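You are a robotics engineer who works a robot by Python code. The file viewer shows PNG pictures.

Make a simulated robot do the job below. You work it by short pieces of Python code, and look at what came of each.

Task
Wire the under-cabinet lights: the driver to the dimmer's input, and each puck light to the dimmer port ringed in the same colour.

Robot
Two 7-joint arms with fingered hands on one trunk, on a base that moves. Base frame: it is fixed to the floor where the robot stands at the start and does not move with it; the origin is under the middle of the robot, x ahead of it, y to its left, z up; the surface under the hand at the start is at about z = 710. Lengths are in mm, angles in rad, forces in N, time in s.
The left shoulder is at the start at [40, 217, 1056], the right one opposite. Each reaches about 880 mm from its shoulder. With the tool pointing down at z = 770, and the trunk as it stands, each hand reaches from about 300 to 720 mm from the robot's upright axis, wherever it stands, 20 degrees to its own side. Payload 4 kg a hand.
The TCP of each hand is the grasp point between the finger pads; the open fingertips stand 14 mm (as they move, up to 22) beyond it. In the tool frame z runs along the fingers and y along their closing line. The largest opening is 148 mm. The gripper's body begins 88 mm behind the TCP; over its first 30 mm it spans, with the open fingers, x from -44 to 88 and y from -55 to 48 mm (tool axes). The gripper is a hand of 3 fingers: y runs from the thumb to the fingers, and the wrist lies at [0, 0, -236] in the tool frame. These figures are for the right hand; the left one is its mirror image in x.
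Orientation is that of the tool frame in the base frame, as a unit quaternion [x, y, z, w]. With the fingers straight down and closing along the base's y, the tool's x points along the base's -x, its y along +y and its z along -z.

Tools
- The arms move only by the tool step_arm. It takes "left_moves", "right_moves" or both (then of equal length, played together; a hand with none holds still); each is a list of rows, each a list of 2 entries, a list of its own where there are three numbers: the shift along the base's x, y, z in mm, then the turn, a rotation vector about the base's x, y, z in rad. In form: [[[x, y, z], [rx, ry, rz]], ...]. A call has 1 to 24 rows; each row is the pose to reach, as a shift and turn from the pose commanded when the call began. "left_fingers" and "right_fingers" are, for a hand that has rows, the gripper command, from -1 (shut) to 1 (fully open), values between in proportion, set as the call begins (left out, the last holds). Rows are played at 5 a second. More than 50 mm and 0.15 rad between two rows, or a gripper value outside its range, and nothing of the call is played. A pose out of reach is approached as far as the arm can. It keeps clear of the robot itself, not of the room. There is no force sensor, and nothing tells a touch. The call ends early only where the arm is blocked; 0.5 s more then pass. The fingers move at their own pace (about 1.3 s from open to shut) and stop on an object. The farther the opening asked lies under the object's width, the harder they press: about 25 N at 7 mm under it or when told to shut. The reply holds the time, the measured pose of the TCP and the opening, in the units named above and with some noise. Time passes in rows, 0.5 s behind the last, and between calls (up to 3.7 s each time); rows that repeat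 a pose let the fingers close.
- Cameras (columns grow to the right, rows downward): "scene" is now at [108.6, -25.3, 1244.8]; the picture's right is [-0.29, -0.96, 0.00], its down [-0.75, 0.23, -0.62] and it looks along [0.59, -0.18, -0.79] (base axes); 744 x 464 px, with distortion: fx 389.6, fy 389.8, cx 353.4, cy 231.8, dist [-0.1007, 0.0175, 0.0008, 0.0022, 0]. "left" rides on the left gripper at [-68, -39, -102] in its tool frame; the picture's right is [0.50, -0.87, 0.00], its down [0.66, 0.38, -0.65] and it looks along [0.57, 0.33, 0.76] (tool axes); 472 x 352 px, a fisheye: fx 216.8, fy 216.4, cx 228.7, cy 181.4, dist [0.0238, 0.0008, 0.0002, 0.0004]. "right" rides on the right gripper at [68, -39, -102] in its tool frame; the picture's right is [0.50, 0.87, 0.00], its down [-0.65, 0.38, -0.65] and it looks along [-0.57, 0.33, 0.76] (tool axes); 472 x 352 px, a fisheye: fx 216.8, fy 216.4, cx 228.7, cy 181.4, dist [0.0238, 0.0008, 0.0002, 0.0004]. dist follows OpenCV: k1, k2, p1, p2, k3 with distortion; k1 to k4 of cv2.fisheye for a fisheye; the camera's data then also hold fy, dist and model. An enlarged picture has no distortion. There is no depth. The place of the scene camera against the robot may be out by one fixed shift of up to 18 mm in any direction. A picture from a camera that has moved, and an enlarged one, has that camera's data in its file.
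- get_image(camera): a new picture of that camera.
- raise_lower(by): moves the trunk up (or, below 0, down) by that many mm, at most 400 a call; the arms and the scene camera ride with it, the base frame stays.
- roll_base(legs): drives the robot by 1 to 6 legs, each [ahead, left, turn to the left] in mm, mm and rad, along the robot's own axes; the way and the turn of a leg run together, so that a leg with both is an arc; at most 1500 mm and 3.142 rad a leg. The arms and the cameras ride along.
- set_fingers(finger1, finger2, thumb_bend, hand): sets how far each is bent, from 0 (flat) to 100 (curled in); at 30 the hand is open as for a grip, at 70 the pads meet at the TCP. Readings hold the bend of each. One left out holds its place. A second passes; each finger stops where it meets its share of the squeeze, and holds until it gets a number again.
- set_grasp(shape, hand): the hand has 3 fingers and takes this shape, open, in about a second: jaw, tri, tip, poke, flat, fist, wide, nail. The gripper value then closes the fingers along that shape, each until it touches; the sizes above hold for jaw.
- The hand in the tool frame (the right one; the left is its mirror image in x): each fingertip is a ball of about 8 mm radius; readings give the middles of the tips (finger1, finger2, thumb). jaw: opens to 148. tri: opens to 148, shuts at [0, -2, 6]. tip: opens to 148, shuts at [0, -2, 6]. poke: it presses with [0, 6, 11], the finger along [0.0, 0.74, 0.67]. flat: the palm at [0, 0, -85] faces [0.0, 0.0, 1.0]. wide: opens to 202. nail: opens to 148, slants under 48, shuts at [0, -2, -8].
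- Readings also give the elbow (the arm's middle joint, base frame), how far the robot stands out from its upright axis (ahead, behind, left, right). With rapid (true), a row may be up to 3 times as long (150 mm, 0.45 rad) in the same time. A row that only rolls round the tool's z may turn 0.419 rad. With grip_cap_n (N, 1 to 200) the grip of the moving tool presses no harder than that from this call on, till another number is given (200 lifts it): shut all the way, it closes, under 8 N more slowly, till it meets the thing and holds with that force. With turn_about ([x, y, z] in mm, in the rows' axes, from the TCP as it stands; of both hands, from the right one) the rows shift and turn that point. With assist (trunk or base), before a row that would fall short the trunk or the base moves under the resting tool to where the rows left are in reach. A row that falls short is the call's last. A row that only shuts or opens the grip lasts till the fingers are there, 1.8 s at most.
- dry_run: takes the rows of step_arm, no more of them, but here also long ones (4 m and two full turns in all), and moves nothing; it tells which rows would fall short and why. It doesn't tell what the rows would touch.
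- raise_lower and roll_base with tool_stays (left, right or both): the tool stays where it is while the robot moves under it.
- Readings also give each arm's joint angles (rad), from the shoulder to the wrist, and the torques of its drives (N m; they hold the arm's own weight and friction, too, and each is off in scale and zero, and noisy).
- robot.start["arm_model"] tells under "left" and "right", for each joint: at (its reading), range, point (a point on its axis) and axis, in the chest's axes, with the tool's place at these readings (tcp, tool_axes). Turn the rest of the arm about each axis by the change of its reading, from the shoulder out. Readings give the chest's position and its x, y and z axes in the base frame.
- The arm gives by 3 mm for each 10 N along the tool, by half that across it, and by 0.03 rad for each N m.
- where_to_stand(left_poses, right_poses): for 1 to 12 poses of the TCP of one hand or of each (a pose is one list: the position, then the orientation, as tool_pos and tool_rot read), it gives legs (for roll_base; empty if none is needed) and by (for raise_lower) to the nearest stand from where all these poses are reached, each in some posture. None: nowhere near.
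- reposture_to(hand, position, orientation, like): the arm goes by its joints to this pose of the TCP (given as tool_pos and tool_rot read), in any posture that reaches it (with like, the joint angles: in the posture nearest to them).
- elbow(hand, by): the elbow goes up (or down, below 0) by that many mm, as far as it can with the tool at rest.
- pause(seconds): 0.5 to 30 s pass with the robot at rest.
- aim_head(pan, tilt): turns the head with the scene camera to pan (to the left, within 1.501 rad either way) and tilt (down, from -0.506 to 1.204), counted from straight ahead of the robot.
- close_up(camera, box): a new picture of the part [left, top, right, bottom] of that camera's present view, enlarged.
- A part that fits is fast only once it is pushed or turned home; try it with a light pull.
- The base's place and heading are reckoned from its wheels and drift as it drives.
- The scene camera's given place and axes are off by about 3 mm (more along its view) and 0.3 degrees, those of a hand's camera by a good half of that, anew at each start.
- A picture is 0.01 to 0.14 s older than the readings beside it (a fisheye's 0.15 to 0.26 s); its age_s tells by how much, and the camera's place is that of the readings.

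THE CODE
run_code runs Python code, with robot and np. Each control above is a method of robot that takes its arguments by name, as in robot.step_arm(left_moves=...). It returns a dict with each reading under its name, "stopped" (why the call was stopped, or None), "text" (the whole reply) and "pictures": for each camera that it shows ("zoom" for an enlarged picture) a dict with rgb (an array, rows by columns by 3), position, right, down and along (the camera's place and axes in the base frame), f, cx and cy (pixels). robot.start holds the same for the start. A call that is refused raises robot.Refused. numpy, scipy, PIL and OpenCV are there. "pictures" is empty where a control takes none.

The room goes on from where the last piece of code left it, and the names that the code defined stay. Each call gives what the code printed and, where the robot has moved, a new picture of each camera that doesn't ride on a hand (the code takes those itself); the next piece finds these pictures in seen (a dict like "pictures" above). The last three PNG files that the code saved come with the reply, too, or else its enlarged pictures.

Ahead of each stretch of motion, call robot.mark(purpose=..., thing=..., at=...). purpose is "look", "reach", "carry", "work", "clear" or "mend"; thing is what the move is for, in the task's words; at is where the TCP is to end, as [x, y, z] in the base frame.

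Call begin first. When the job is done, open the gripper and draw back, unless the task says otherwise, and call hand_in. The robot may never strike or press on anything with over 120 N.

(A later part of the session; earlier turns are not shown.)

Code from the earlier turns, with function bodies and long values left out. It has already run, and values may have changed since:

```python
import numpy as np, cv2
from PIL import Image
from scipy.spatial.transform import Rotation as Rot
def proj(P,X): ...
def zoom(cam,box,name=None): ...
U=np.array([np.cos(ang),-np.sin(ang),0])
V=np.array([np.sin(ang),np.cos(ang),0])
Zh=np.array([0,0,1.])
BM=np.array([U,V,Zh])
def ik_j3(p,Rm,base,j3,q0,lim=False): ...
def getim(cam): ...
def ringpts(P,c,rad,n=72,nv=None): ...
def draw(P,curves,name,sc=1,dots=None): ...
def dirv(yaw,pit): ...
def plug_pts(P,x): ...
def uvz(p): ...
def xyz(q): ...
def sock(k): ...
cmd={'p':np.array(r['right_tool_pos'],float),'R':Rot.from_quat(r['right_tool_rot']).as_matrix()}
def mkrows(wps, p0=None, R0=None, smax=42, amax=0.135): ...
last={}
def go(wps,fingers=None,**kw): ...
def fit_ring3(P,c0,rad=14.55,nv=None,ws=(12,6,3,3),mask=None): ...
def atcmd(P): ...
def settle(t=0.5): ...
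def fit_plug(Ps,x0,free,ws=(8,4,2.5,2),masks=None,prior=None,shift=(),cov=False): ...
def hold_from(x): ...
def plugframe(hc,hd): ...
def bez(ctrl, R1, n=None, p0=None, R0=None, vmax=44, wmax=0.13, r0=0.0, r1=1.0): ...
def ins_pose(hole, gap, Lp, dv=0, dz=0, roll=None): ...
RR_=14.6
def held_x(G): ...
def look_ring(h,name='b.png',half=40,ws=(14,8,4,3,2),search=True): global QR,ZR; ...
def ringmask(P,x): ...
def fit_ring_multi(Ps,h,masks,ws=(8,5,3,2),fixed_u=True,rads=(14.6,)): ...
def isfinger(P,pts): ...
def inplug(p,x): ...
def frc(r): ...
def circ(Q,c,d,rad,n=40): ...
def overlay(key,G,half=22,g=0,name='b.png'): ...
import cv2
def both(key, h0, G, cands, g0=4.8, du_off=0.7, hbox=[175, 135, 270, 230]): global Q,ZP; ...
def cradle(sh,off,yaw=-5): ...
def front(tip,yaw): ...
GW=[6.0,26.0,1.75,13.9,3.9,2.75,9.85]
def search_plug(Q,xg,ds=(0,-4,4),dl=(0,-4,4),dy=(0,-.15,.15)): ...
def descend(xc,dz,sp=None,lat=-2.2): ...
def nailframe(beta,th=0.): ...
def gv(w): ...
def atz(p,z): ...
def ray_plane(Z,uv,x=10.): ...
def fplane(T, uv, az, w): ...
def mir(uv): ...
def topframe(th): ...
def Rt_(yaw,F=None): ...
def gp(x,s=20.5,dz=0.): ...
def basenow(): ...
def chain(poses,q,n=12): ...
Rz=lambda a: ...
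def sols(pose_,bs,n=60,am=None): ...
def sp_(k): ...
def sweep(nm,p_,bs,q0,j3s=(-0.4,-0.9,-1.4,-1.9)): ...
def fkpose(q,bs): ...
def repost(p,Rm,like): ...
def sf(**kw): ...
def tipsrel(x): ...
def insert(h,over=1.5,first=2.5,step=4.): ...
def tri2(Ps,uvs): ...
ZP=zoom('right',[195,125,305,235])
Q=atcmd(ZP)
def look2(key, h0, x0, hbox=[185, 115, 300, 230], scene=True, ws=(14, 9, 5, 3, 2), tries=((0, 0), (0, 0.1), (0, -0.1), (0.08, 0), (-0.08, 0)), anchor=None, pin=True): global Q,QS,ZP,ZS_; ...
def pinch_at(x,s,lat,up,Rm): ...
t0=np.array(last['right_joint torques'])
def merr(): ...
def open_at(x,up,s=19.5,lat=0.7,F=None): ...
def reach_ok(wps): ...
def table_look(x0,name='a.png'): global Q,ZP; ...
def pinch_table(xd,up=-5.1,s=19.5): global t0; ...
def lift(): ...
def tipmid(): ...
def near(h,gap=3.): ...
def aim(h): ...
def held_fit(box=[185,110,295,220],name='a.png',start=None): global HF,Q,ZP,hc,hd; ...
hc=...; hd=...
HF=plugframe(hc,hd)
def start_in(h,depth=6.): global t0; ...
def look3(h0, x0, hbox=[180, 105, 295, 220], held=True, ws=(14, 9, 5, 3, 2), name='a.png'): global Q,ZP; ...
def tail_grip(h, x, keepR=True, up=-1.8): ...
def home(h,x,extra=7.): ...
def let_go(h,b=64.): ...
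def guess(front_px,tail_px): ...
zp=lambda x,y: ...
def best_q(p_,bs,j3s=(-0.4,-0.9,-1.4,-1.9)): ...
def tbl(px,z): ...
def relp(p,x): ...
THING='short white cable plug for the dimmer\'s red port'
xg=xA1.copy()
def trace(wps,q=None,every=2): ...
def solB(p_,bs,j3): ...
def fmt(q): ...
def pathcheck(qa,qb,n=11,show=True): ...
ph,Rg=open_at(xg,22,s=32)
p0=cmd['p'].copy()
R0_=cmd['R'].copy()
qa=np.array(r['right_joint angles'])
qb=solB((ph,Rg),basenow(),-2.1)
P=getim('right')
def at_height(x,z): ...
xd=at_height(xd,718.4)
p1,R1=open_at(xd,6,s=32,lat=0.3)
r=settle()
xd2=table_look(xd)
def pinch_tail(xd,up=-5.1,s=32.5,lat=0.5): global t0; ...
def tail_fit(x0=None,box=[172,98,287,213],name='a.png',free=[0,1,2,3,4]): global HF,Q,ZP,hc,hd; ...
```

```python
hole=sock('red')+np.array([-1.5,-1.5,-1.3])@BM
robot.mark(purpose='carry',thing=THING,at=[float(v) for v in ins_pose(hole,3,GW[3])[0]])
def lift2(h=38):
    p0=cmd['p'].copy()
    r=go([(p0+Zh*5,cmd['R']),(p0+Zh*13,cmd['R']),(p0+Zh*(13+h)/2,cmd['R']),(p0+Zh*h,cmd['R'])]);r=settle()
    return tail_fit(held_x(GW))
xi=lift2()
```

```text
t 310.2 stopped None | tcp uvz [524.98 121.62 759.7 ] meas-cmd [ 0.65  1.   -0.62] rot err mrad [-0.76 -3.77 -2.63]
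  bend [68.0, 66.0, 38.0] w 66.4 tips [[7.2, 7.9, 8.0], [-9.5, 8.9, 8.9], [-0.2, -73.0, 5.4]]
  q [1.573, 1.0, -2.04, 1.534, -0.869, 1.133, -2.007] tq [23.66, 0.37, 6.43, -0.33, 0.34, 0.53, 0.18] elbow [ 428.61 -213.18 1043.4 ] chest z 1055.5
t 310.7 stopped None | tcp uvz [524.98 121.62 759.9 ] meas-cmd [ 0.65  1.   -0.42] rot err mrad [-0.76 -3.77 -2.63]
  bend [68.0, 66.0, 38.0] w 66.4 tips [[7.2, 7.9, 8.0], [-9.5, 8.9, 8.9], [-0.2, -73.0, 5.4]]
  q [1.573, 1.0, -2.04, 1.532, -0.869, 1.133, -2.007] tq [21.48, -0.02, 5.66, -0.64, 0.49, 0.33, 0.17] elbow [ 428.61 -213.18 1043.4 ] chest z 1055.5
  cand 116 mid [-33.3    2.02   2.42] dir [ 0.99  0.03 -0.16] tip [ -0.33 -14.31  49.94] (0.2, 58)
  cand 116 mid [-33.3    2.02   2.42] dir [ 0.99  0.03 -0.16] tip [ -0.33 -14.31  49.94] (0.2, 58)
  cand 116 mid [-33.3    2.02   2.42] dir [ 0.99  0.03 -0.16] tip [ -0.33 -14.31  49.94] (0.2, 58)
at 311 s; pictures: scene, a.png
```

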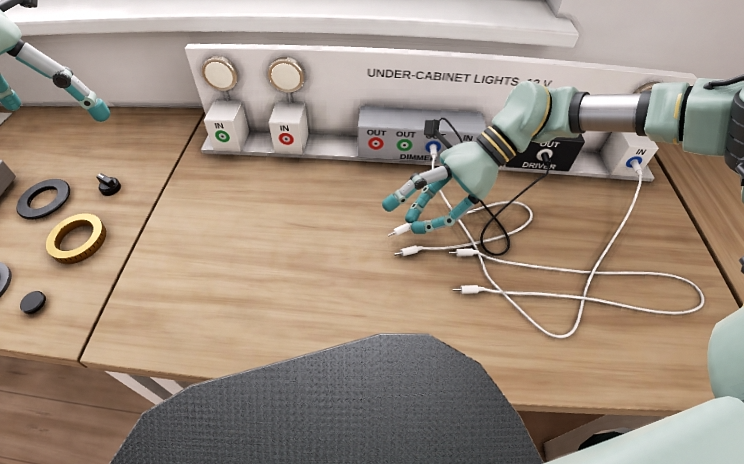

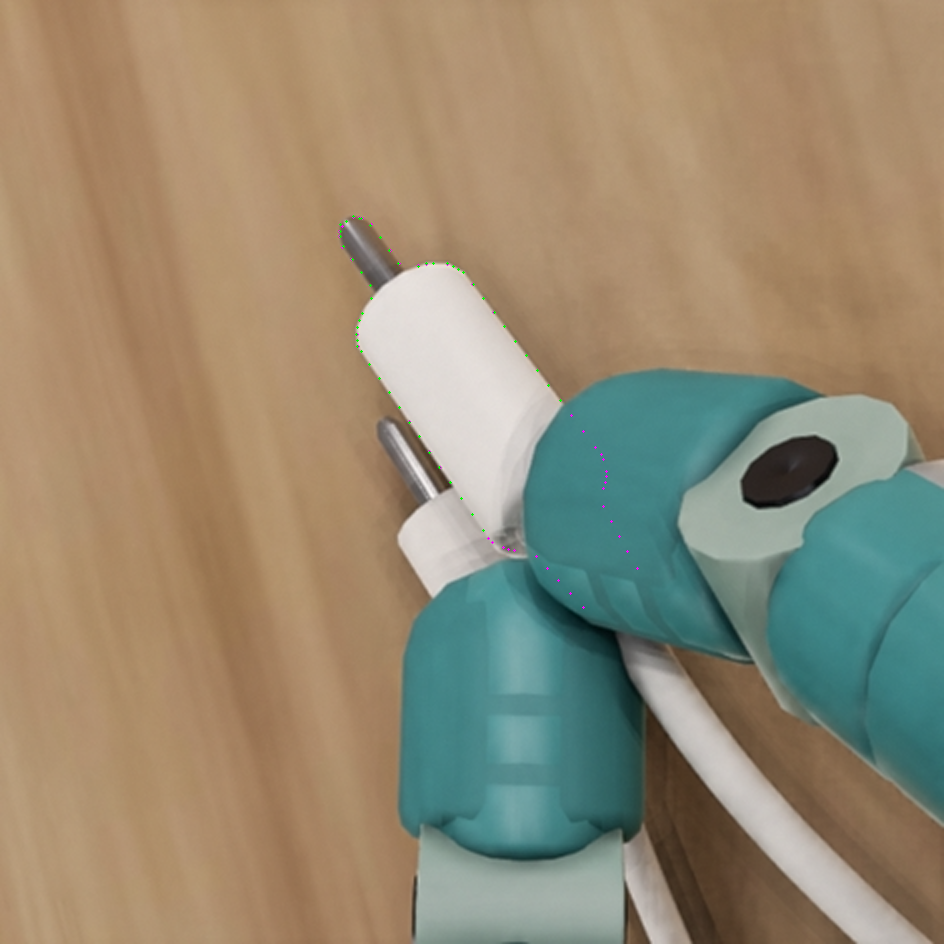

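```python
def solA(p_,bs,j3):
    for j7 in (-1.1,):
        for j5 in (0.9,):
            q,c=ik_j3(*p_,bs,j3,np.array([1.,.8,j3,1.8,j5,-1.7,j7]))
            if c<0.01 and q[5]<0 and q[1]>-.4 and -1.15<q[0]<2.9 and 0<q[3]<2.5: return q
def plugpath(qa,qb,n=11):
    bs=basenow()
    print([uvz((lambda pr:pr[0]+pr[1]@(hc+hd*13.9))(fkpose(qa+(qb-qa)*t,bs))).round().tolist() for t in np.linspace(0,1,n)])
pe=ins_pose(hole,42,GW[3],dz=14)
qa=np.array(last['right_joint angles'])
for j3 in (-1.3,-1.7):
    qb=solA(pe,basenow(),j3);print(qa,qb);pathcheck(qa,qb,6);plugpath(qa,qb)
```

```text
[ 1.57  1.   -2.04  1.53 -0.87  1.13 -2.01] [ 0.98  0.56 -1.3   2.05  0.92 -2.33 -0.74]
   0.0 tcp [524. 119. 765.] dir [-0.35  0.67 -0.66] tips [[530.0, 124.0, 754.0], [515.0, 116.0, 753.0], [499.0, 165.0, 817.0]] elbow [ 430. -212. 1045.]
   0.2 tcp [583. 241. 799.] dir [ 0.02  0.89 -0.46] tips [[592.0, 245.0, 789.0], [575.0, 244.0, 785.0], [570.0, 279.0, 860.0]] elbow [ 444. -183. 1020.]
   0.4 tcp [639. 294. 830.] dir [ 0.42  0.86 -0.3 ] tips [[648.0, 296.0, 821.0], [634.0, 303.0, 819.0], [647.0, 320.0, 898.0]] elbow [ 452. -155.  990.]
   0.6 tcp [668. 283. 824.] dir [ 0.73  0.61 -0.32] tips [[676.0, 282.0, 813.0], [666.0, 296.0, 814.0], [696.0, 294.0, 891.0]] elbow [ 454. -127.  957.]
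   0.8 tcp [652. 239. 797.] dir [ 0.85  0.27 -0.45] tips [[656.0, 234.0, 785.0], [653.0, 251.0, 787.0], [691.0, 239.0, 859.0]] elbow [ 448. -101.  921.]
   1.0 tcp [610. 193. 792.] dir [ 0.85 -0.02 -0.52] tips [[612.0, 186.0, 781.0], [613.0, 202.0, 780.0], [653.0, 192.0, 852.0]] elbow [436. -77. 884.]
dev 112
[[502.0, 161.0, 743.0], [540.0, 235.0, 761.0], [581.0, 292.0, 788.0], [623.0, 328.0, 813.0], [661.0, 341.0, 829.0], [691.0, 336.0, 832.0], [709.0, 315.0, 822.0], [712.0, 286.0, 804.0], [701.0, 252.0, 787.0], [681.0, 220.0, 777.0], [660.0, 192.0, 778.0]]
[ 1.57  1.   -2.04  1.53 -0.87  1.13 -2.01] [ 1.29  0.58 -1.7   2.05  1.06 -2.23 -0.47]
   0.0 tcp [524. 119. 765.] dir [-0.35  0.67 -0.66] tips [[530.0, 124.0, 754.0], [515.0, 116.0, 753.0], [499.0, 165.0, 817.0]] elbow [ 430. -212. 1045.]
   0.2 tcp [583. 230. 796.] dir [ 0.01  0.87 -0.5 ] tips [[591.0, 234.0, 786.0], [575.0, 233.0, 783.0], [575.0, 271.0, 857.0]] elbow [ 445. -185. 1033.]
   0.4 tcp [639. 279. 819.] dir [ 0.4   0.84 -0.38] tips [[647.0, 280.0, 808.0], [632.0, 288.0, 808.0], [656.0, 307.0, 884.0]] elbow [ 456. -156. 1018.]
   0.6 tcp [666. 270. 808.] dir [ 0.69  0.59 -0.42] tips [[672.0, 268.0, 796.0], [662.0, 282.0, 798.0], [702.0, 280.0, 870.0]] elbow [ 464. -127. 1001.]
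   0.8 tcp [649. 229. 786.] dir [ 0.81  0.26 -0.52] tips [[653.0, 225.0, 774.0], [650.0, 241.0, 776.0], [694.0, 228.0, 844.0]] elbow [468. -98. 983.]
   1.0 tcp [610. 193. 792.] dir [ 0.85 -0.02 -0.52] tips [[612.0, 186.0, 781.0], [613.0, 202.0, 780.0], [653.0, 192.0, 852.0]] elbow [468. -69. 964.]
dev 96
[[502.0, 161.0, 743.0], [540.0, 229.0, 761.0], [582.0, 281.0, 784.0], [623.0, 313.0, 803.0], [661.0, 326.0, 813.0], [690.0, 320.0, 811.0], [706.0, 301.0, 800.0], [708.0, 273.0, 784.0], [698.0, 242.0, 772.0], [680.0, 213.0, 769.0], [660.0, 192.0, 778.0]]
at 311 s; pictures: none, as the robot has not moved
```

```python
def held_pose(tip_uvz,yaw,pit=0.):
    d=dirv(yaw,pit);l=np.cross(Zh,d);l/=np.linalg.norm(l);Rm=np.array([d,l,np.cross(d,l)]).T@HF.T
    return xyz(tip_uvz)-Rm@(hc+hd*13.9),Rm
for tip,yaw,pit,j3 in (((625,225,790),0.6,-0.12,-1.7),((630,240,795),0.7,-0.15,-1.8)):
    pe=held_pose(tip,yaw,pit);qb=solA(pe,basenow(),j3);print(qb);pathcheck(qa,qb,6);plugpath(qa,qb)
```

```text
[ 1.38  0.88 -1.7   2.21  0.8  -1.37 -1.33]
   0.0 tcp [524. 119. 765.] dir [-0.35  0.67 -0.66] tips [[530.0, 124.0, 754.0], [515.0, 116.0, 753.0], [499.0, 165.0, 817.0]] elbow [ 430. -212. 1045.]
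   0.2 tcp [553. 206. 805.] dir [-0.1   0.86 -0.5 ] tips [[561.0, 211.0, 795.0], [545.0, 208.0, 791.0], [536.0, 245.0, 864.0]] elbow [ 434. -204. 1038.]
   0.4 tcp [585. 253. 840.] dir [ 0.17  0.92 -0.36] tips [[594.0, 257.0, 831.0], [577.0, 259.0, 828.0], [582.0, 286.0, 906.0]] elbow [ 438. -197. 1030.]
   0.6 tcp [609. 261. 850.] dir [ 0.43  0.83 -0.35] tips [[617.0, 262.0, 840.0], [602.0, 270.0, 839.0], [623.0, 289.0, 916.0]] elbow [ 441. -189. 1022.]
   0.8 tcp [610. 240. 834.] dir [ 0.6   0.65 -0.47] tips [[617.0, 237.0, 823.0], [605.0, 249.0, 822.0], [640.0, 265.0, 896.0]] elbow [ 444. -182. 1014.]
   1.0 tcp [585. 199. 810.] dir [ 0.66  0.42 -0.62] tips [[590.0, 193.0, 799.0], [581.0, 207.0, 797.0], [626.0, 226.0, 864.0]] elbow [ 446. -174. 1005.]
dev 78
[[502.0, 161.0, 743.0], [522.0, 213.0, 766.0], [544.0, 256.0, 792.0], [568.0, 286.0, 816.0], [592.0, 304.0, 835.0], [615.0, 311.0, 845.0], [632.0, 307.0, 846.0], [642.0, 295.0, 837.0], [644.0, 277.0, 823.0], [638.0, 253.0, 806.0], [625.0, 225.0, 790.0]]
[ 1.5   0.88 -1.8   2.15  0.83 -1.17 -1.47]
   0.0 tcp [524. 119. 765.] dir [-0.35  0.67 -0.66] tips [[530.0, 124.0, 754.0], [515.0, 116.0, 753.0], [499.0, 165.0, 817.0]] elbow [ 430. -212. 1045.]
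   0.2 tcp [553. 203. 809.] dir [-0.12  0.86 -0.5 ] tips [[561.0, 207.0, 799.0], [545.0, 204.0, 795.0], [535.0, 241.0, 868.0]] elbow [ 435. -204. 1042.]
   0.4 tcp [586. 250. 847.] dir [ 0.14  0.92 -0.37] tips [[595.0, 253.0, 837.0], [578.0, 255.0, 834.0], [581.0, 283.0, 912.0]] elbow [ 439. -196. 1040.]
   0.6 tcp [611. 262. 859.] dir [ 0.38  0.85 -0.36] tips [[620.0, 263.0, 849.0], [605.0, 270.0, 847.0], [622.0, 291.0, 925.0]] elbow [ 443. -188. 1038.]
   0.8 tcp [615. 246. 844.] dir [ 0.54  0.69 -0.48] tips [[623.0, 244.0, 833.0], [610.0, 255.0, 832.0], [642.0, 275.0, 905.0]] elbow [ 447. -180. 1035.]
   1.0 tcp [593. 210. 816.] dir [ 0.6   0.48 -0.65] tips [[598.0, 205.0, 805.0], [588.0, 218.0, 804.0], [633.0, 243.0, 869.0]] elbow [ 451. -172. 1032.]
dev 69
[[502.0, 161.0, 743.0], [521.0, 211.0, 769.0], [544.0, 252.0, 796.0], [567.0, 282.0, 822.0], [591.0, 301.0, 841.0], [614.0, 310.0, 853.0], [632.0, 309.0, 854.0], [643.0, 301.0, 847.0], [647.0, 286.0, 832.0], [642.0, 265.0, 814.0], [630.0, 240.0, 795.0]]
at 311 s; pictures: none, as the robot has not moved
```

```python
pe=held_pose((625,225,790),0.6,-0.12);qb=solA(pe,basenow(),-1.7)
r=repost(*pe,qb)
xi2=tail_fit(held_x(GW))
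```

```text
Traceback (most recent call last):
  File "code220", line 2, in <module>
    r=repost(*pe,qb)
  File "code162", line 5, in repost
    r=robot.reposture_to(hand='right',position=[float(v) for v in p],orientation=[float(v) for v in Rot.from_matrix(Rm).as_quat()],like=[float(v) for v in like])
Refused: it found no way there; nothing moved
at 311 s; pictures: scene
```

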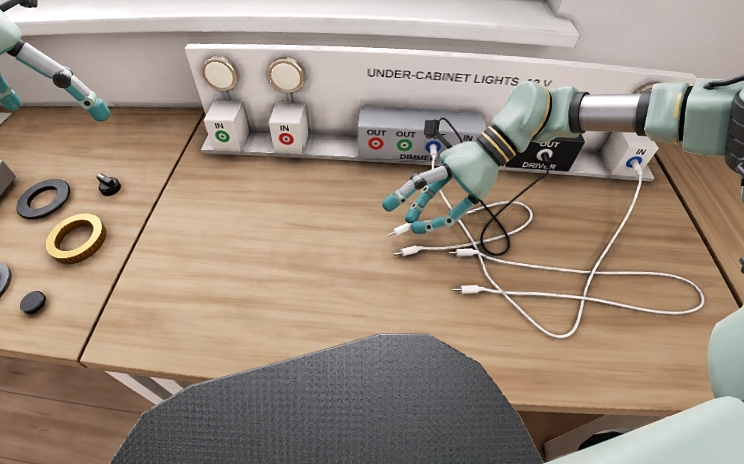

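```python
def jrows(qa,qb,pe,n):
    bs=basenow();s_=np.linspace(0,1,n+1);s_=0.35*(1-np.cos(np.pi*s_))/2+0.65*s_
    pa,Ra=fkpose(qa,bs);pb_,Rb=fkpose(qb,bs)
    ea,eb=cmd['p']-pa,pe[0]-pb_;ra,rb=Rot.from_matrix(cmd['R']@Ra.T).as_rotvec(),Rot.from_matrix(pe[1]@Rb.T).as_rotvec();out=[]
    for t in s_[1:]:
        p,Rm=fkpose(qa+(qb-qa)*t,bs);out.append((p+ea*(1-t)+eb*t,Rot.from_rotvec(ra*(1-t)+rb*t).as_matrix()@Rm,49))
    return out
for j3 in (-1.7,-2.05):
    qb=solA(pe,basenow(),j3);w=jrows(qa,qb,pe,16);p1=ins_pose(hole,16,GW[3])
    tail=bez([p1[0]-U*22+Zh*8,p1[0]],p1[1],p0=pe[0],R0=pe[1],wmax=.145)
    rows=mkrows(w+tail,amax=.149);print(j3,len(w),len(tail),len(rows));print(robot.dry_run(right_moves=rows[:24])['text'])
```

```text
-1.7 16 7 23
every row is in reach
right fingertips at the last pose, as now bent (base frame): [[660.0, -63.0, 767.0], [667.0, -49.0, 766.0], [701.0, -73.0, 837.0]]
-2.05 16 7 23
every row is in reach
right fingertips at the last pose, as now bent (base frame): [[660.0, -63.0, 767.0], [667.0, -49.0, 766.0], [701.0, -73.0, 837.0]]
at 311 s; pictures: scene
```

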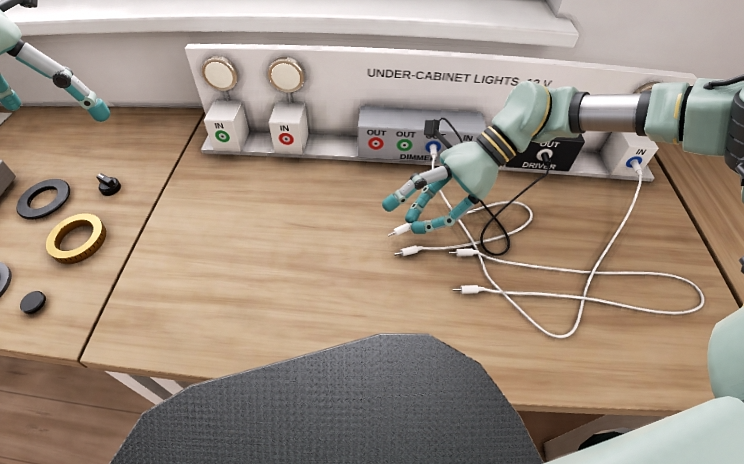

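```python
pin_=ins_pose(hole,-22,GW[3]);ptest=held_pose((640,190,790),-0.7)
def dr(rows,nm):
    t=robot.dry_run(right_moves=rows)['text'].split('\n')[0];print(nm,len(rows),t[:200])
for j3 in (-1.3,-1.7,-2.05):
    qb=solA(pe,basenow(),j3);w=jrows(qa,qb,pe,16)
    dr(mkrows(w,amax=.149)+mkrows([(pin_[0],pin_[1],999)],amax=9),'swing+in %.1f'%j3)
    dr(mkrows(w,amax=.149)+mkrows([(ptest[0],ptest[1],999)],amax=9),'swing+test %.1f'%j3)
w=bez([cmd['p']+Zh*50+V*30,p1[0]-U*60+Zh*40,p1[0]],p1[1],wmax=.145,r1=.9)
dr(mkrows(w,amax=.149)+mkrows([(pin_[0],pin_[1],999)],amax=9),'direct+in');dr(mkrows(w,amax=.149)+mkrows([(ptest[0],ptest[1],999)],amax=9),'direct+test')
```

```text
swing+in -1.3 17 every row is in reach
swing+test -1.3 17 every row is in reach
swing+in -1.7 17 every row is in reach
swing+test -1.7 17 every row is in reach
swing+in -2.0 17 every row is in reach
swing+test -2.0 17 every row is in reach
direct+in 19 right hand would fall short: row 10, 11, 12, 13, 14, 15, 16, 17, 18, 19 (row 10: joint 5 at its end (1 is at the shoulder); short by 8.0 mm and 0.105 rad; another posture of the arm reaches the last p
direct+test 19 right hand would fall short: row 10, 11, 12, 13, 14, 15, 16, 17, 18, 19 (row 10: joint 5 at its end (1 is at the shoulder); short by 8.0 mm and 0.105 rad; another posture of the arm reaches the last p
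at 311 s; pictures: scene
```

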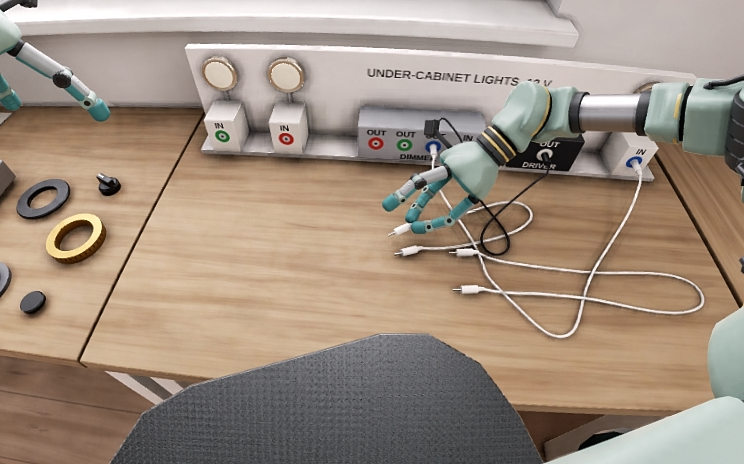

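```python
qb=solA(pe,basenow(),-1.7);w=jrows(qa,qb,pe,16);p1=ins_pose(hole,20,GW[3])
tail=bez([p1[0]-U*22+Zh*8,p1[0]],p1[1],p0=pe[0],R0=pe[1],wmax=.145)
r=go(w+tail,amax=.149);r=settle()
xi2=tail_fit(held_x(GW));h1=look_ring(hole)
```

```text
t 316.8 stopped None | tcp uvz [632.35 193.25 779.4 ] meas-cmd [0.37 0.3  1.1 ] rot err mrad [-3.19  0.69  0.33]
  bend [68.0, 68.0, 38.0] w 66.0 tips [[5.6, 8.1, 7.3], [-5.7, 8.6, 8.2], [-0.2, -73.0, 5.4]]
  q [1.508, 0.532, -2.016, 1.979, 1.035, -1.991, -0.386] tq [24.58, -0.42, 6.07, -0.32, -0.54, -0.6, 0.08] elbow [ 477.72  -51.99 1025.1 ] chest z 1056.5
t 317.3 stopped None | tcp uvz [632.38 193.7  779.  ] meas-cmd [0.4  0.75 0.7 ] rot err mrad [-3.19  0.69  0.33]
  bend [68.0, 68.0, 38.0] w 66.0 tips [[5.6, 8.1, 7.3], [-5.7, 8.6, 8.2], [-0.2, -73.0, 5.4]]
  q [1.506, 0.531, -2.016, 1.977, 1.035, -1.991, -0.387] tq [25.81, -0.12, 5.42, 0.25, -0.51, -0.65, 0.09] elbow [ 479.63  -50.57 1021.6 ] chest z 1056.5
  cand 115 mid [-32.5    1.43   5.23] dir [0.98 0.13 0.12] tip [ -4.87 -22.43  42.56] (0.17, 54)
  cand 108 mid [-32.94   2.18   3.52] dir [0.99 0.16 0.05] tip [ -5.64 -21.36  43.77] (0.23, 57)
  cand 108 mid [-32.94   2.16   3.56] dir [0.99 0.16 0.05] tip [ -5.62 -21.38  43.76] (0.23, 57)
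ring [700.75 191.73 763.36] change [-1.25 -0.27 -0.94] (0.09, 72)
at 318 s; pictures: scene, a.png, b.png
```

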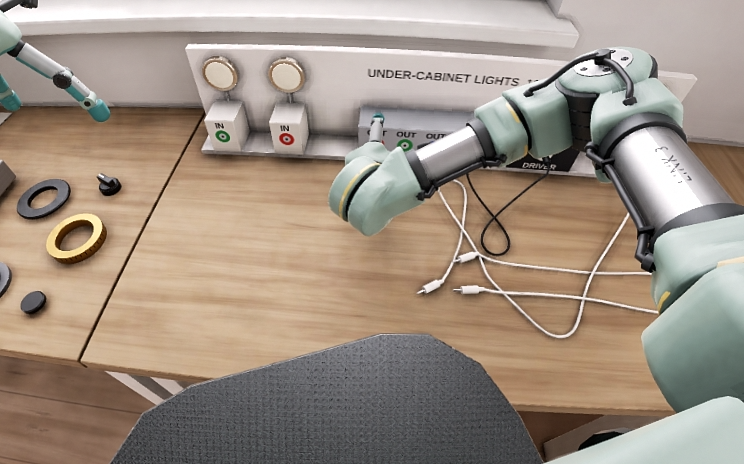

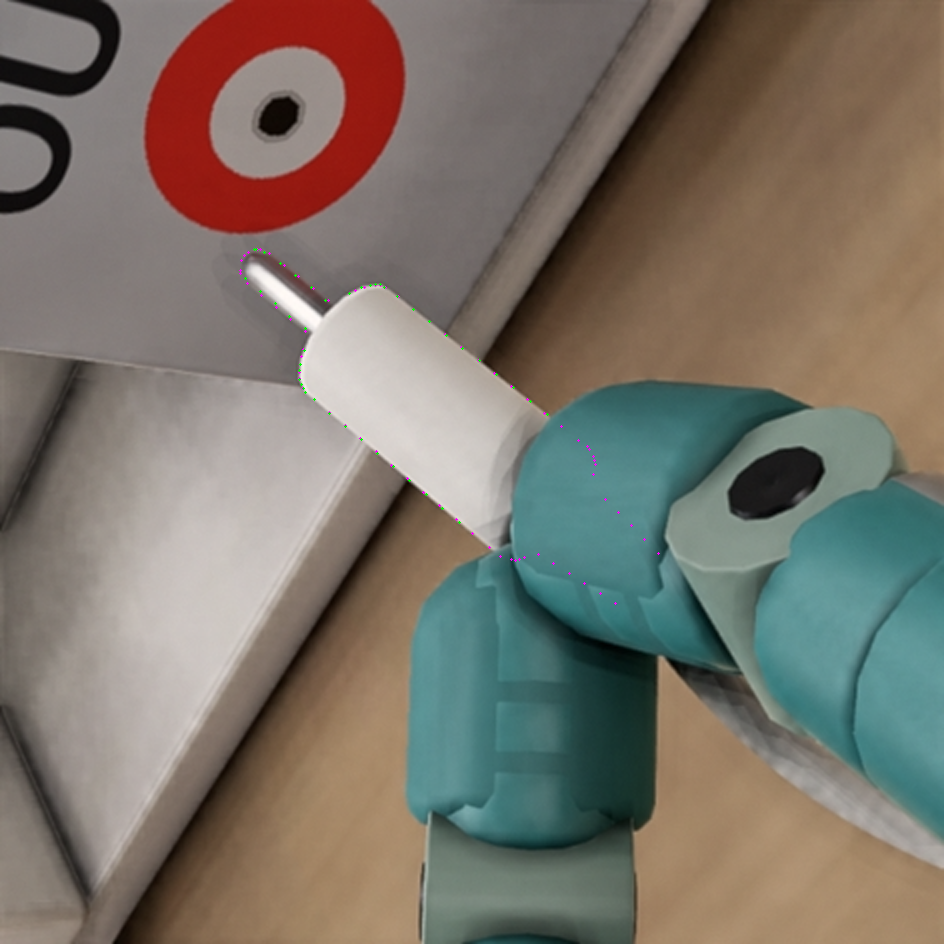

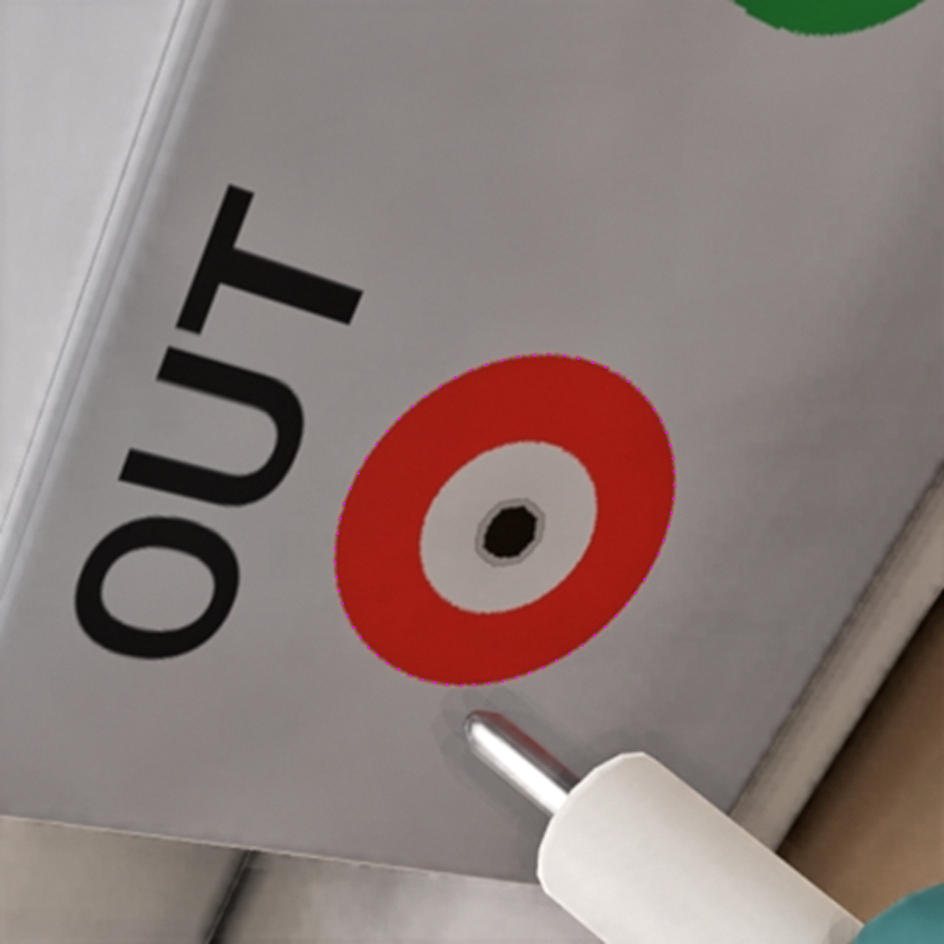

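```python
hd=hd+np.array([-0.012,0.02,0.015]);hd/=np.linalg.norm(hd);hc=np.array([-5.2,-22,43.1])-hd*13.9;HF=plugframe(hc,hd)
p1,R1=ins_pose(h1,6,GW[3]);print(np.degrees(Rot.from_matrix(R1@cmd['R'].T).as_rotvec()@BM.T),(p1-cmd['p'])@BM.T)
reach_ok([(p1,R1),ins_pose(h1,-22,GW[3])])
r=go([(p1,R1,6)],amax=0.07);r=settle()
def aim2(h):
    x=tail_fit(held_x(GW),box=[165,85,285,205])
    hq,*e=fit_ring_multi([Q],h,[ringmask(Q,x)],ws=(24,16,10,5,3,2));mk=ringmask(Q,x)
    h2,e3,n3=fit_ring3(Q,hq,RR_,ws=(6,4,3,2),mask=lambda p:mk(p)&~isfinger(Q,p));print('ring',(h2-h)@BM.T,e3,n3)
    print('TIP-HOLE',(xyz(x[:3])+dirv(*x[3:5])*GW[3]-h2)@BM.T,'yaw,pitch',np.degrees(x[3:5]))
    ax=np.array([proj(Q,h2-U*k) for k in range(0,60,3)])
    draw(ZP,[plug_pts(Q,x),ringpts(Q,h2,14.6)[0],ax],'a.png',2);return h2,x
h2,xj=aim2(h1)
```

```text
[ 1.26 14.93 -6.69] [16.9   0.13  1.25]
t 319.1 stopped None | tcp uvz [649.34 192.52 779.  ] meas-cmd [ 0.46 -0.57 -0.55] rot err mrad [-2.72  2.26  4.31]
  bend [68.0, 68.0, 38.0] w 66.0 tips [[5.6, 8.1, 7.3], [-5.7, 8.6, 8.2], [-0.2, -73.0, 5.4]]
  q [1.573, 0.531, -1.918, 1.808, 1.309, -1.791, -0.611] tq [27.8, -0.18, 6.51, -0.31, -0.26, -0.37, 0.07] elbow [ 483.05  -48.88 1047.6 ] chest z 1056.4
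t 319.6 stopped None | tcp uvz [649.47 192.46 779.1 ] meas-cmd [ 0.59 -0.62 -0.45] rot err mrad [0.47 2.11 3.71]
  bend [68.0, 68.0, 38.0] w 66.0 tips [[5.6, 8.1, 7.3], [-5.7, 8.6, 8.2], [-0.2, -73.0, 5.4]]
  q [1.573, 0.531, -1.918, 1.808, 1.309, -1.791, -0.613] tq [26.97, 0.68, 5.95, -0.32, -0.44, -0.54, 0.19] elbow [ 483.05  -48.88 1047.6 ] chest z 1056.5
  cand 131 mid [-32.69   1.58   4.68] dir [0.98 0.14 0.1 ] tip [ -5.19 -22.33  42.78] (0.15, 59)
  cand 128 mid [-32.67   1.58   4.72] dir [0.98 0.14 0.1 ] tip [ -5.18 -22.36  42.75] (0.16, 59)
  cand 120 mid [-31.91   0.81   6.28] dir [0.98 0.1  0.19] tip [ -4.03 -23.63  40.92] (0.19, 59)
ring [0.83 1.61 1.8 ] 0.11 68
TIP-HOLE [-6.81 -1.63 -1.33] yaw,pitch [0.07 0.4 ]
at 320 s; pictures: scene, a.png
```

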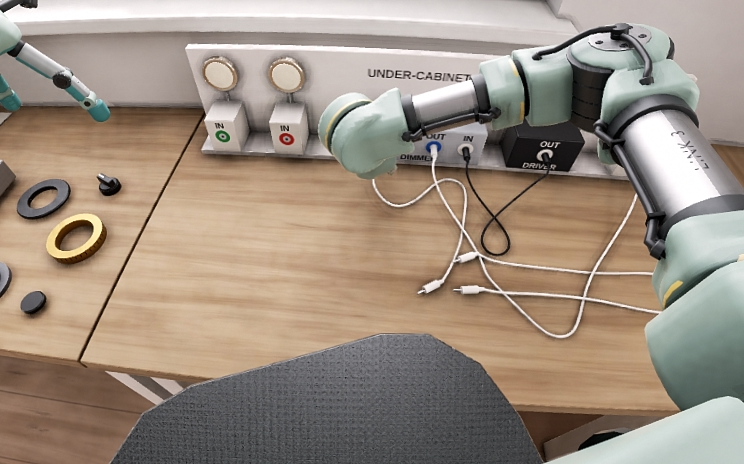

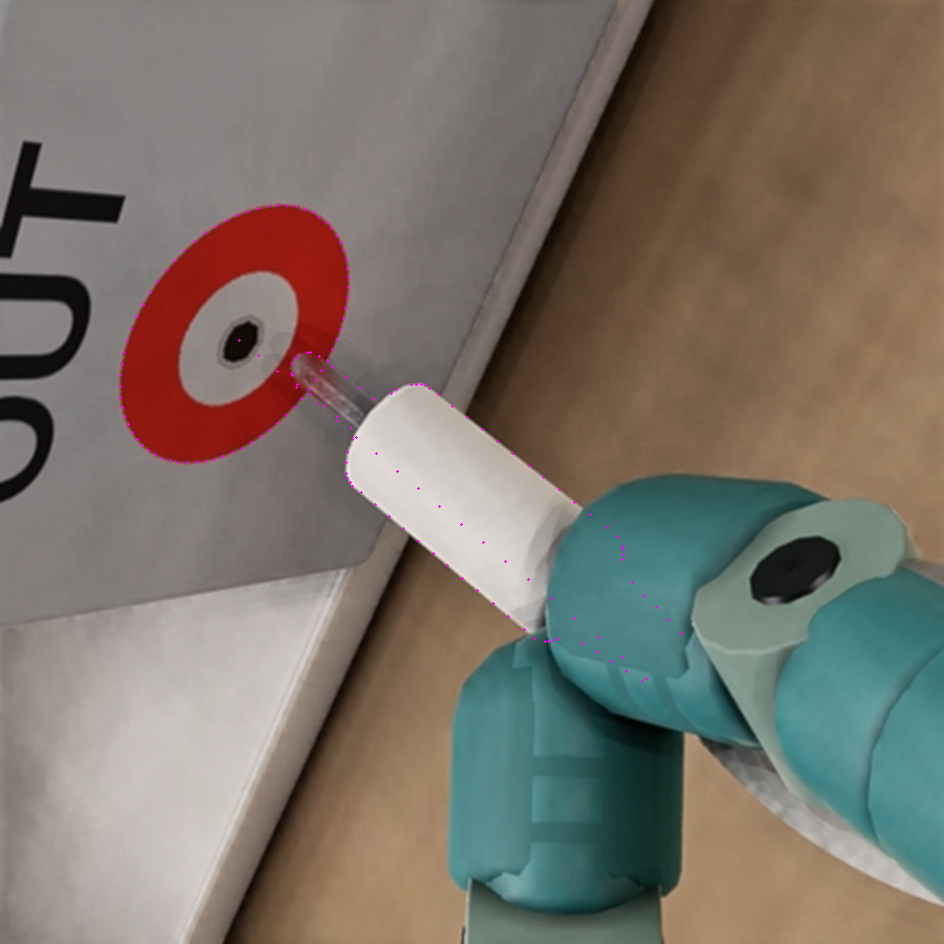

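```python
p1,R1=ins_pose(h2,2.2,GW[3])
r=go([(p1,R1,3)]);r=settle()
h3,xj=aim2(h2)
```

```text
t 321.2 stopped None | tcp uvz [654.44 194.56 780.8 ] meas-cmd [ 0.84 -0.19 -0.4 ] rot err mrad [-1.99 -3.73  4.29]
  bend [68.0, 68.0, 38.0] w 66.0 tips [[5.6, 8.1, 7.3], [-5.7, 8.6, 8.2], [-0.2, -73.0, 5.4]]
  q [1.576, 0.525, -1.913, 1.789, 1.311, -1.78, -0.632] tq [28.34, -0.15, 6.18, -0.04, -0.35, -0.4, 0.15] elbow [ 480.95  -46.6  1046.9 ] chest z 1056.5
t 321.7 stopped None | tcp uvz [654.72 194.67 781.1 ] meas-cmd [ 1.12 -0.08 -0.1 ] rot err mrad [-0.52 -4.88  4.93]
  bend [68.0, 68.0, 38.0] w 66.0 tips [[5.6, 8.1, 7.3], [-5.7, 8.6, 8.2], [-0.2, -73.0, 5.4]]
  q [1.576, 0.525, -1.913, 1.787, 1.311, -1.78, -0.634] tq [27.62, 0.35, 6.13, -0.06, -0.43, -0.49, 0.15] elbow [ 479.2   -47.08 1049.  ] chest z 1056.5
  cand 113 mid [-32.7    1.4    4.73] dir [0.99 0.14 0.11] tip [ -5.01 -22.39  42.77] (0.22, 59)
  cand 113 mid [-32.7    1.4    4.73] dir [0.99 0.14 0.11] tip [ -5.01 -22.39  42.77] (0.22, 59)
  cand 81 mid [-31.38   0.29   6.86] dir [0.97 0.07 0.23] tip [ -3.02 -24.36  39.67] (0.4, 57)
ring [-0.45 -0.84 -0.91] 0.18 67
TIP-HOLE [-1.74  0.66  0.96] yaw,pitch [-0.45  0.11]
at 322 s; pictures: scene, a.png
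```

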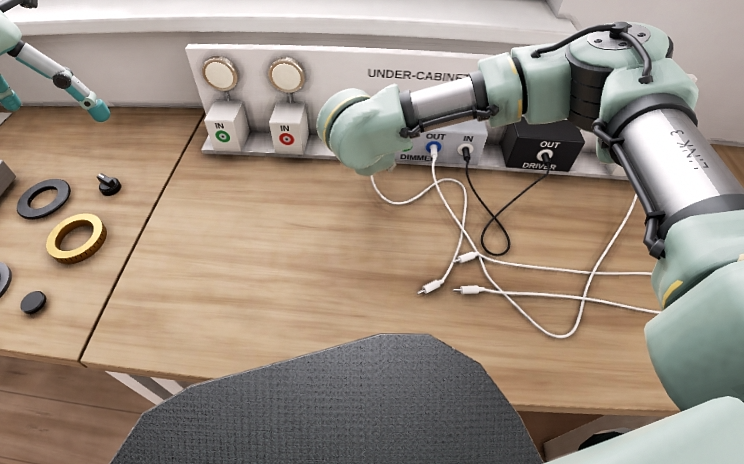

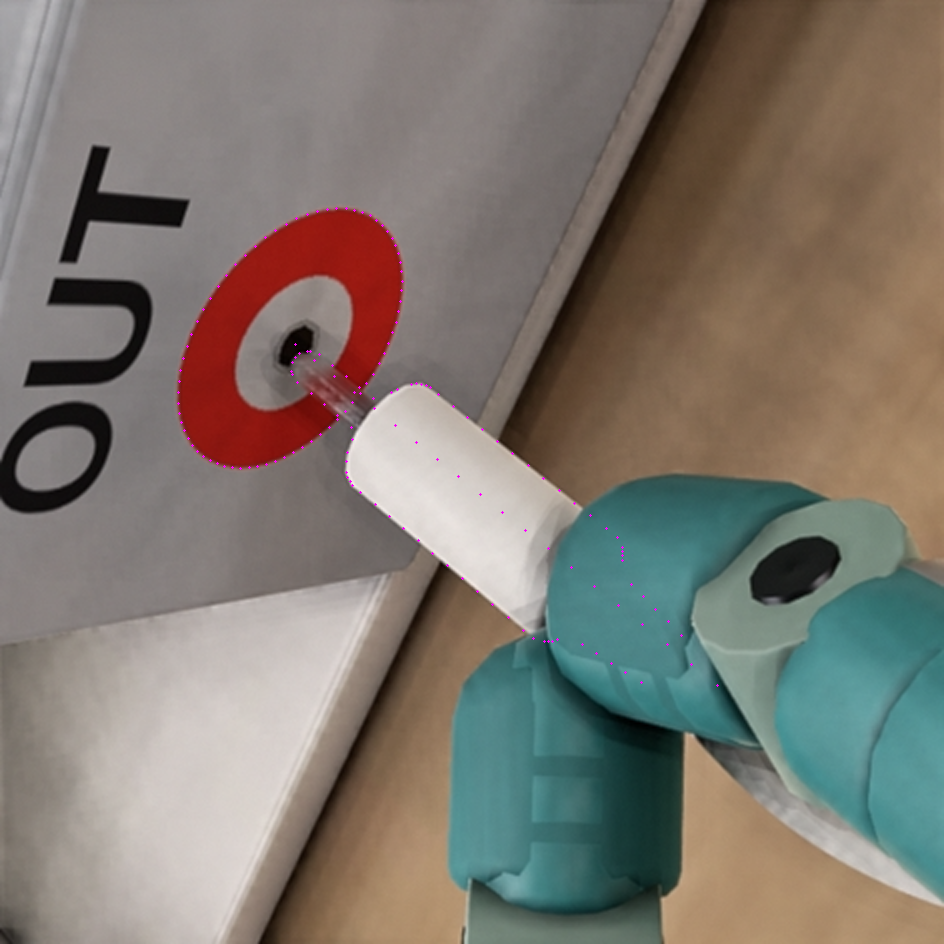

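```python
hm=h3+(h2-h3)*0.35
t0=np.array(last['right_joint torques'])
pa,Ra=ins_pose(hm,0.8,GW[3]);pb_,Rb=ins_pose(hm,-7,GW[3])
robot.mark(purpose='work',thing=THING,at=[float(v) for v in pb_])
r=go([(pa,Ra,3),(pb_,Rb,2.0)]);r=settle();print('F',frc(r))
h4,xk=look3(h3,np.r_[uvz(h3-U*9.5),0,0,GW],hbox=[168,95,288,215])
```

```text
t 323.0 stopped None | tcp uvz [660.74 194.71 780.  ] meas-cmd [-1.78  0.69 -0.66] rot err mrad [-3.77  6.85 -3.21]
  bend [68.0, 68.0, 38.0] w 66.9 tips [[6.5, 8.8, 7.9], [-5.9, 9.0, 8.2], [-0.2, -73.0, 5.4]]
  q [1.573, 0.527, -1.902, 1.754, 1.312, -1.749, -0.681] tq [29.28, 0.7, 6.79, -1.78, -0.86, -0.92, 0.12] elbow [ 481.73  -48.55 1047.1 ] chest z 1056.5
t 323.7 stopped None | tcp uvz [661.06 194.73 780.  ] meas-cmd [-1.47  0.71 -0.66] rot err mrad [-2.31  5.7  -2.57]
  bend [68.0, 68.0, 38.0] w 66.8 tips [[6.5, 8.8, 7.9], [-5.9, 9.0, 8.2], [-0.2, -73.0, 5.4]]
  q [1.573, 0.527, -1.902, 1.752, 1.312, -1.747, -0.682] tq [29.69, 0.26, 6.65, -1.65, -0.98, -0.94, 0.16] elbow [ 481.73  -48.55 1047.1 ] chest z 1056.5
F [ 2.35 -0.33  1.47]
ring [ 2.14 -0.05  0.27] 0.19 59
  cand 155 FRONT-HOLE [-9.64  0.1  -0.31] yaw,pitch [-0.28  1.92] mid [-32.03   1.17   5.58] (0.08, 59)
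  cand 155 FRONT-HOLE [-9.64  0.1  -0.31] yaw,pitch [-0.28  1.92] mid [-32.03   1.17   5.58] (0.08, 59)
  cand 155 FRONT-HOLE [-9.64  0.1  -0.31] yaw,pitch [-0.28  1.92] mid [-32.03   1.17   5.58] (0.08, 59)
at 324 s; pictures: scene, a.png
```

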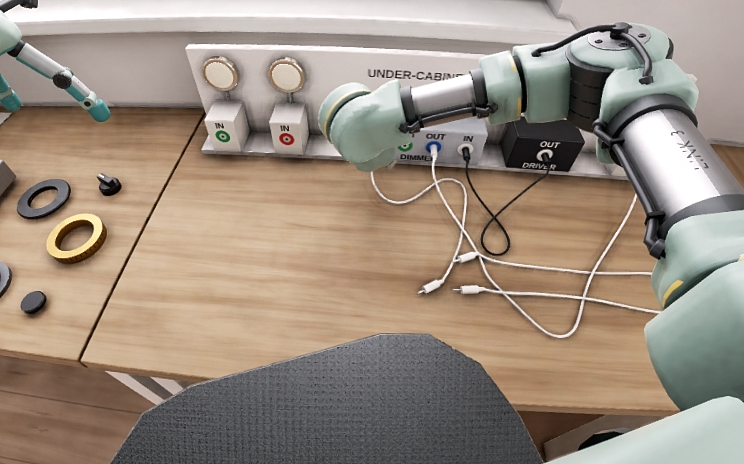

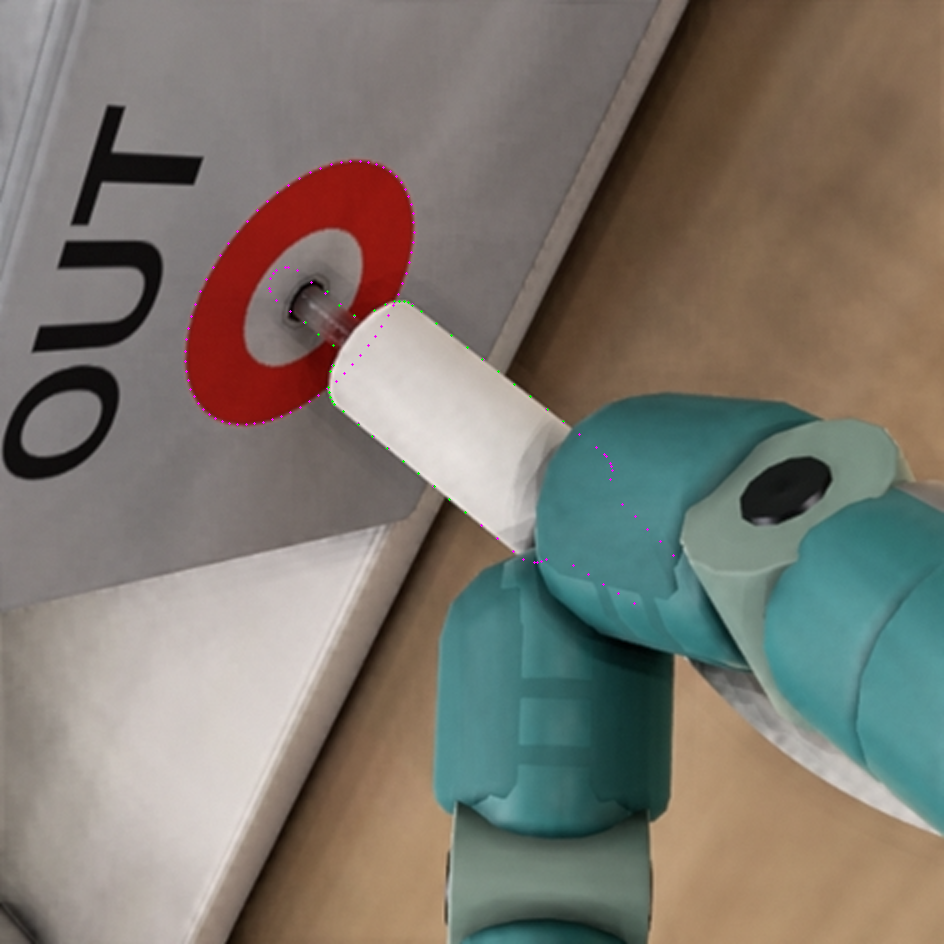

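```python
r=go([(cmd['p']+U*4.5+Zh*1.2,cmd['R'],2.4)]);r=settle();print(frc(r))
h5,xk2=look3(h4,np.r_[uvz(h4-U*6),0,0,GW],hbox=[168,95,288,215])
```

```text
t 325.1 stopped None | tcp uvz [664.92 195.84 781.  ] meas-cmd [-2.1   1.82 -0.86] rot err mrad [-2.31  5.7  -2.57]
  bend [68.0, 68.0, 38.0] w 67.2 tips [[6.5, 8.8, 7.9], [-5.3, 9.9, 8.7], [-0.2, -73.0, 5.4]]
  q [1.571, 0.525, -1.899, 1.738, 1.311, -1.738, -0.698] tq [30.19, 0.44, 6.65, -1.8, -1.0, -0.94, 0.12] elbow [ 479.78  -49.33 1048.1 ] chest z 1056.5
t 325.6 stopped None | tcp uvz [665.1  195.92 781.3 ] meas-cmd [-1.92  1.9  -0.56] rot err mrad [-2.31  5.7  -2.57]
  bend [68.0, 68.0, 38.0] w 67.2 tips [[6.5, 8.8, 7.9], [-5.3, 9.9, 8.7], [-0.2, -73.0, 5.4]]
  q [1.573, 0.525, -1.899, 1.738, 1.311, -1.738, -0.7] tq [29.75, 0.98, 6.33, -1.8, -1.03, -1.01, 0.15] elbow [ 479.78  -49.33 1048.1 ] chest z 1056.5
[ 3.16 -0.79  0.97]
ring [ 0.92 -0.3   0.69] 0.2 58
  cand 144 FRONT-HOLE [-6.62  0.08 -0.12] yaw,pitch [-0.35  1.59] mid [-31.7    1.18   5.21] (0.11, 59)
  cand 144 FRONT-HOLE [-6.62  0.08 -0.12] yaw,pitch [-0.35  1.59] mid [-31.7    1.18   5.21] (0.11, 59)
  cand 144 FRONT-HOLE [-6.62  0.08 -0.12] yaw,pitch [-0.36  1.58] mid [-31.71   1.17   5.21] (0.11, 59)
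at 326 s; pictures: scene, a.png
```

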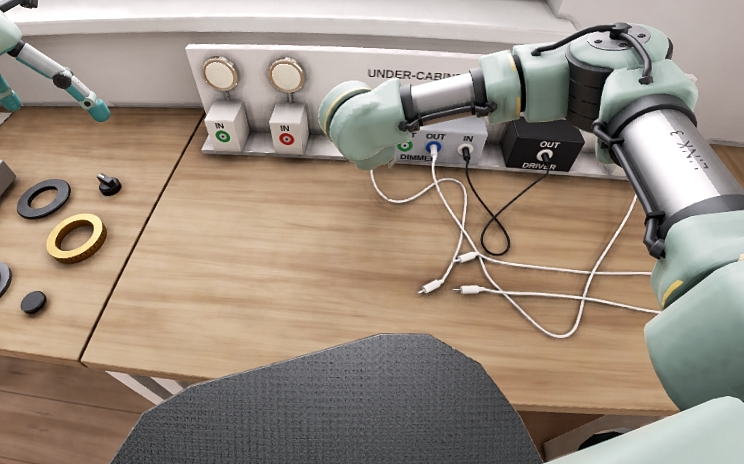

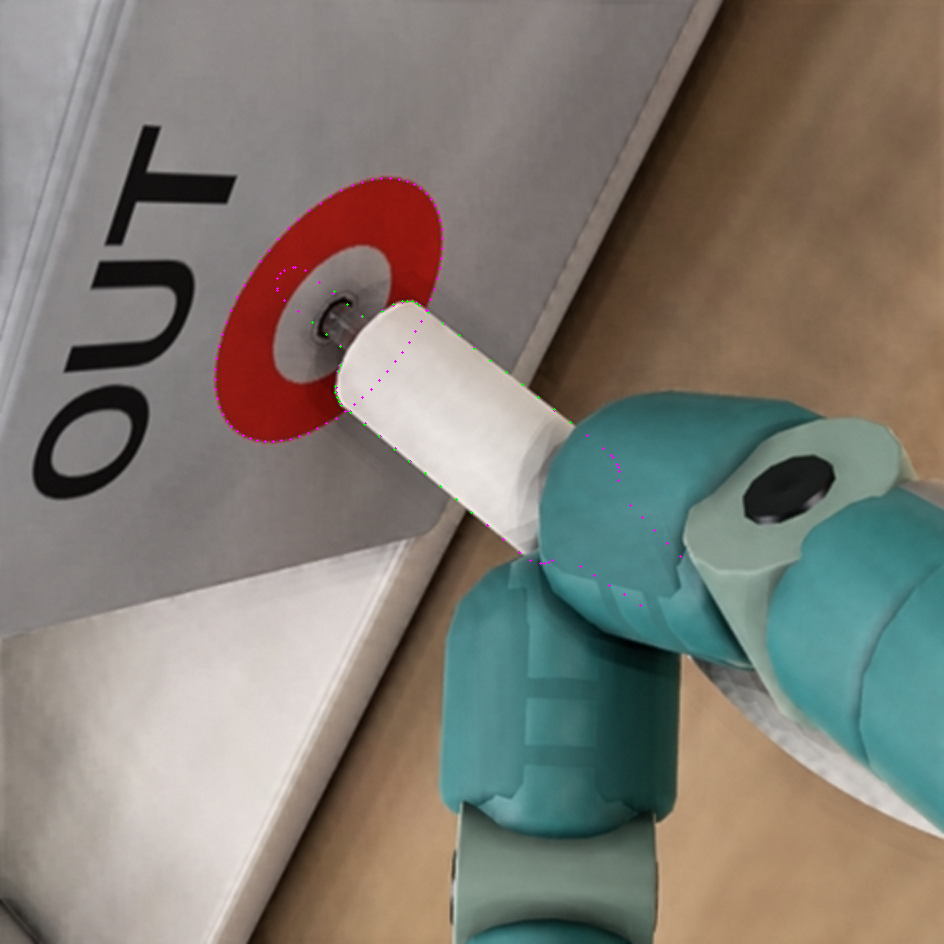

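```python
r=go([(cmd['p']+U*7+Zh*0.8,cmd['R'],2.4)]);r=settle();print(frc(r))
h6,xk3=look3(h5+U,np.r_[uvz(h5+U-U*2),0,0,GW],hbox=[168,95,288,215])
```

```text
t 326.7 stopped None | tcp uvz [670.58 194.88 782.1 ] meas-cmd [-3.44  0.86 -0.56] rot err mrad [-2.38 12.85 -1.13]
  bend [67.0, 67.0, 38.0] w 68.3 tips [[7.7, 10.9, 8.9], [-4.5, 12.5, 8.2], [-0.2, -73.0, 5.4]]
  q [1.571, 0.525, -1.892, 1.714, 1.309, -1.717, -0.731] tq [30.53, 1.68, 6.47, -3.05, -1.55, -1.46, 0.11] elbow [ 481.04  -44.95 1046.8 ] chest z 1056.5
t 327.3 stopped None | tcp uvz [670.77 194.95 782.2 ] meas-cmd [-3.25  0.93 -0.46] rot err mrad [-2.38 12.85 -1.13]
  bend [67.0, 68.0, 38.0] w 68.3 tips [[7.7, 10.9, 8.9], [-4.5, 12.5, 8.2], [-0.2, -73.0, 5.4]]
  q [1.571, 0.525, -1.892, 1.712, 1.309, -1.716, -0.733] tq [31.11, 1.71, 6.0, -3.09, -1.52, -1.55, 0.27] elbow [ 481.04  -44.95 1046.8 ] chest z 1056.5
[ 5.78 -2.19  1.72]
ring [ 0.79 -0.78 -0.47] 0.33 45
  cand 117 FRONT-HOLE [-5.16 -0.   -0.23] yaw,pitch [-0.32  3.16] mid [-29.49   1.29   5.56] (0.16, 54)
  cand 117 FRONT-HOLE [-5.16 -0.   -0.23] yaw,pitch [-0.32  3.16] mid [-29.49   1.29   5.56] (0.16, 54)
  cand 117 FRONT-HOLE [-5.16 -0.   -0.23] yaw,pitch [-0.32  3.16] mid [-29.49   1.29   5.56] (0.16, 54)
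at 327 s; pictures: scene, a.png
```

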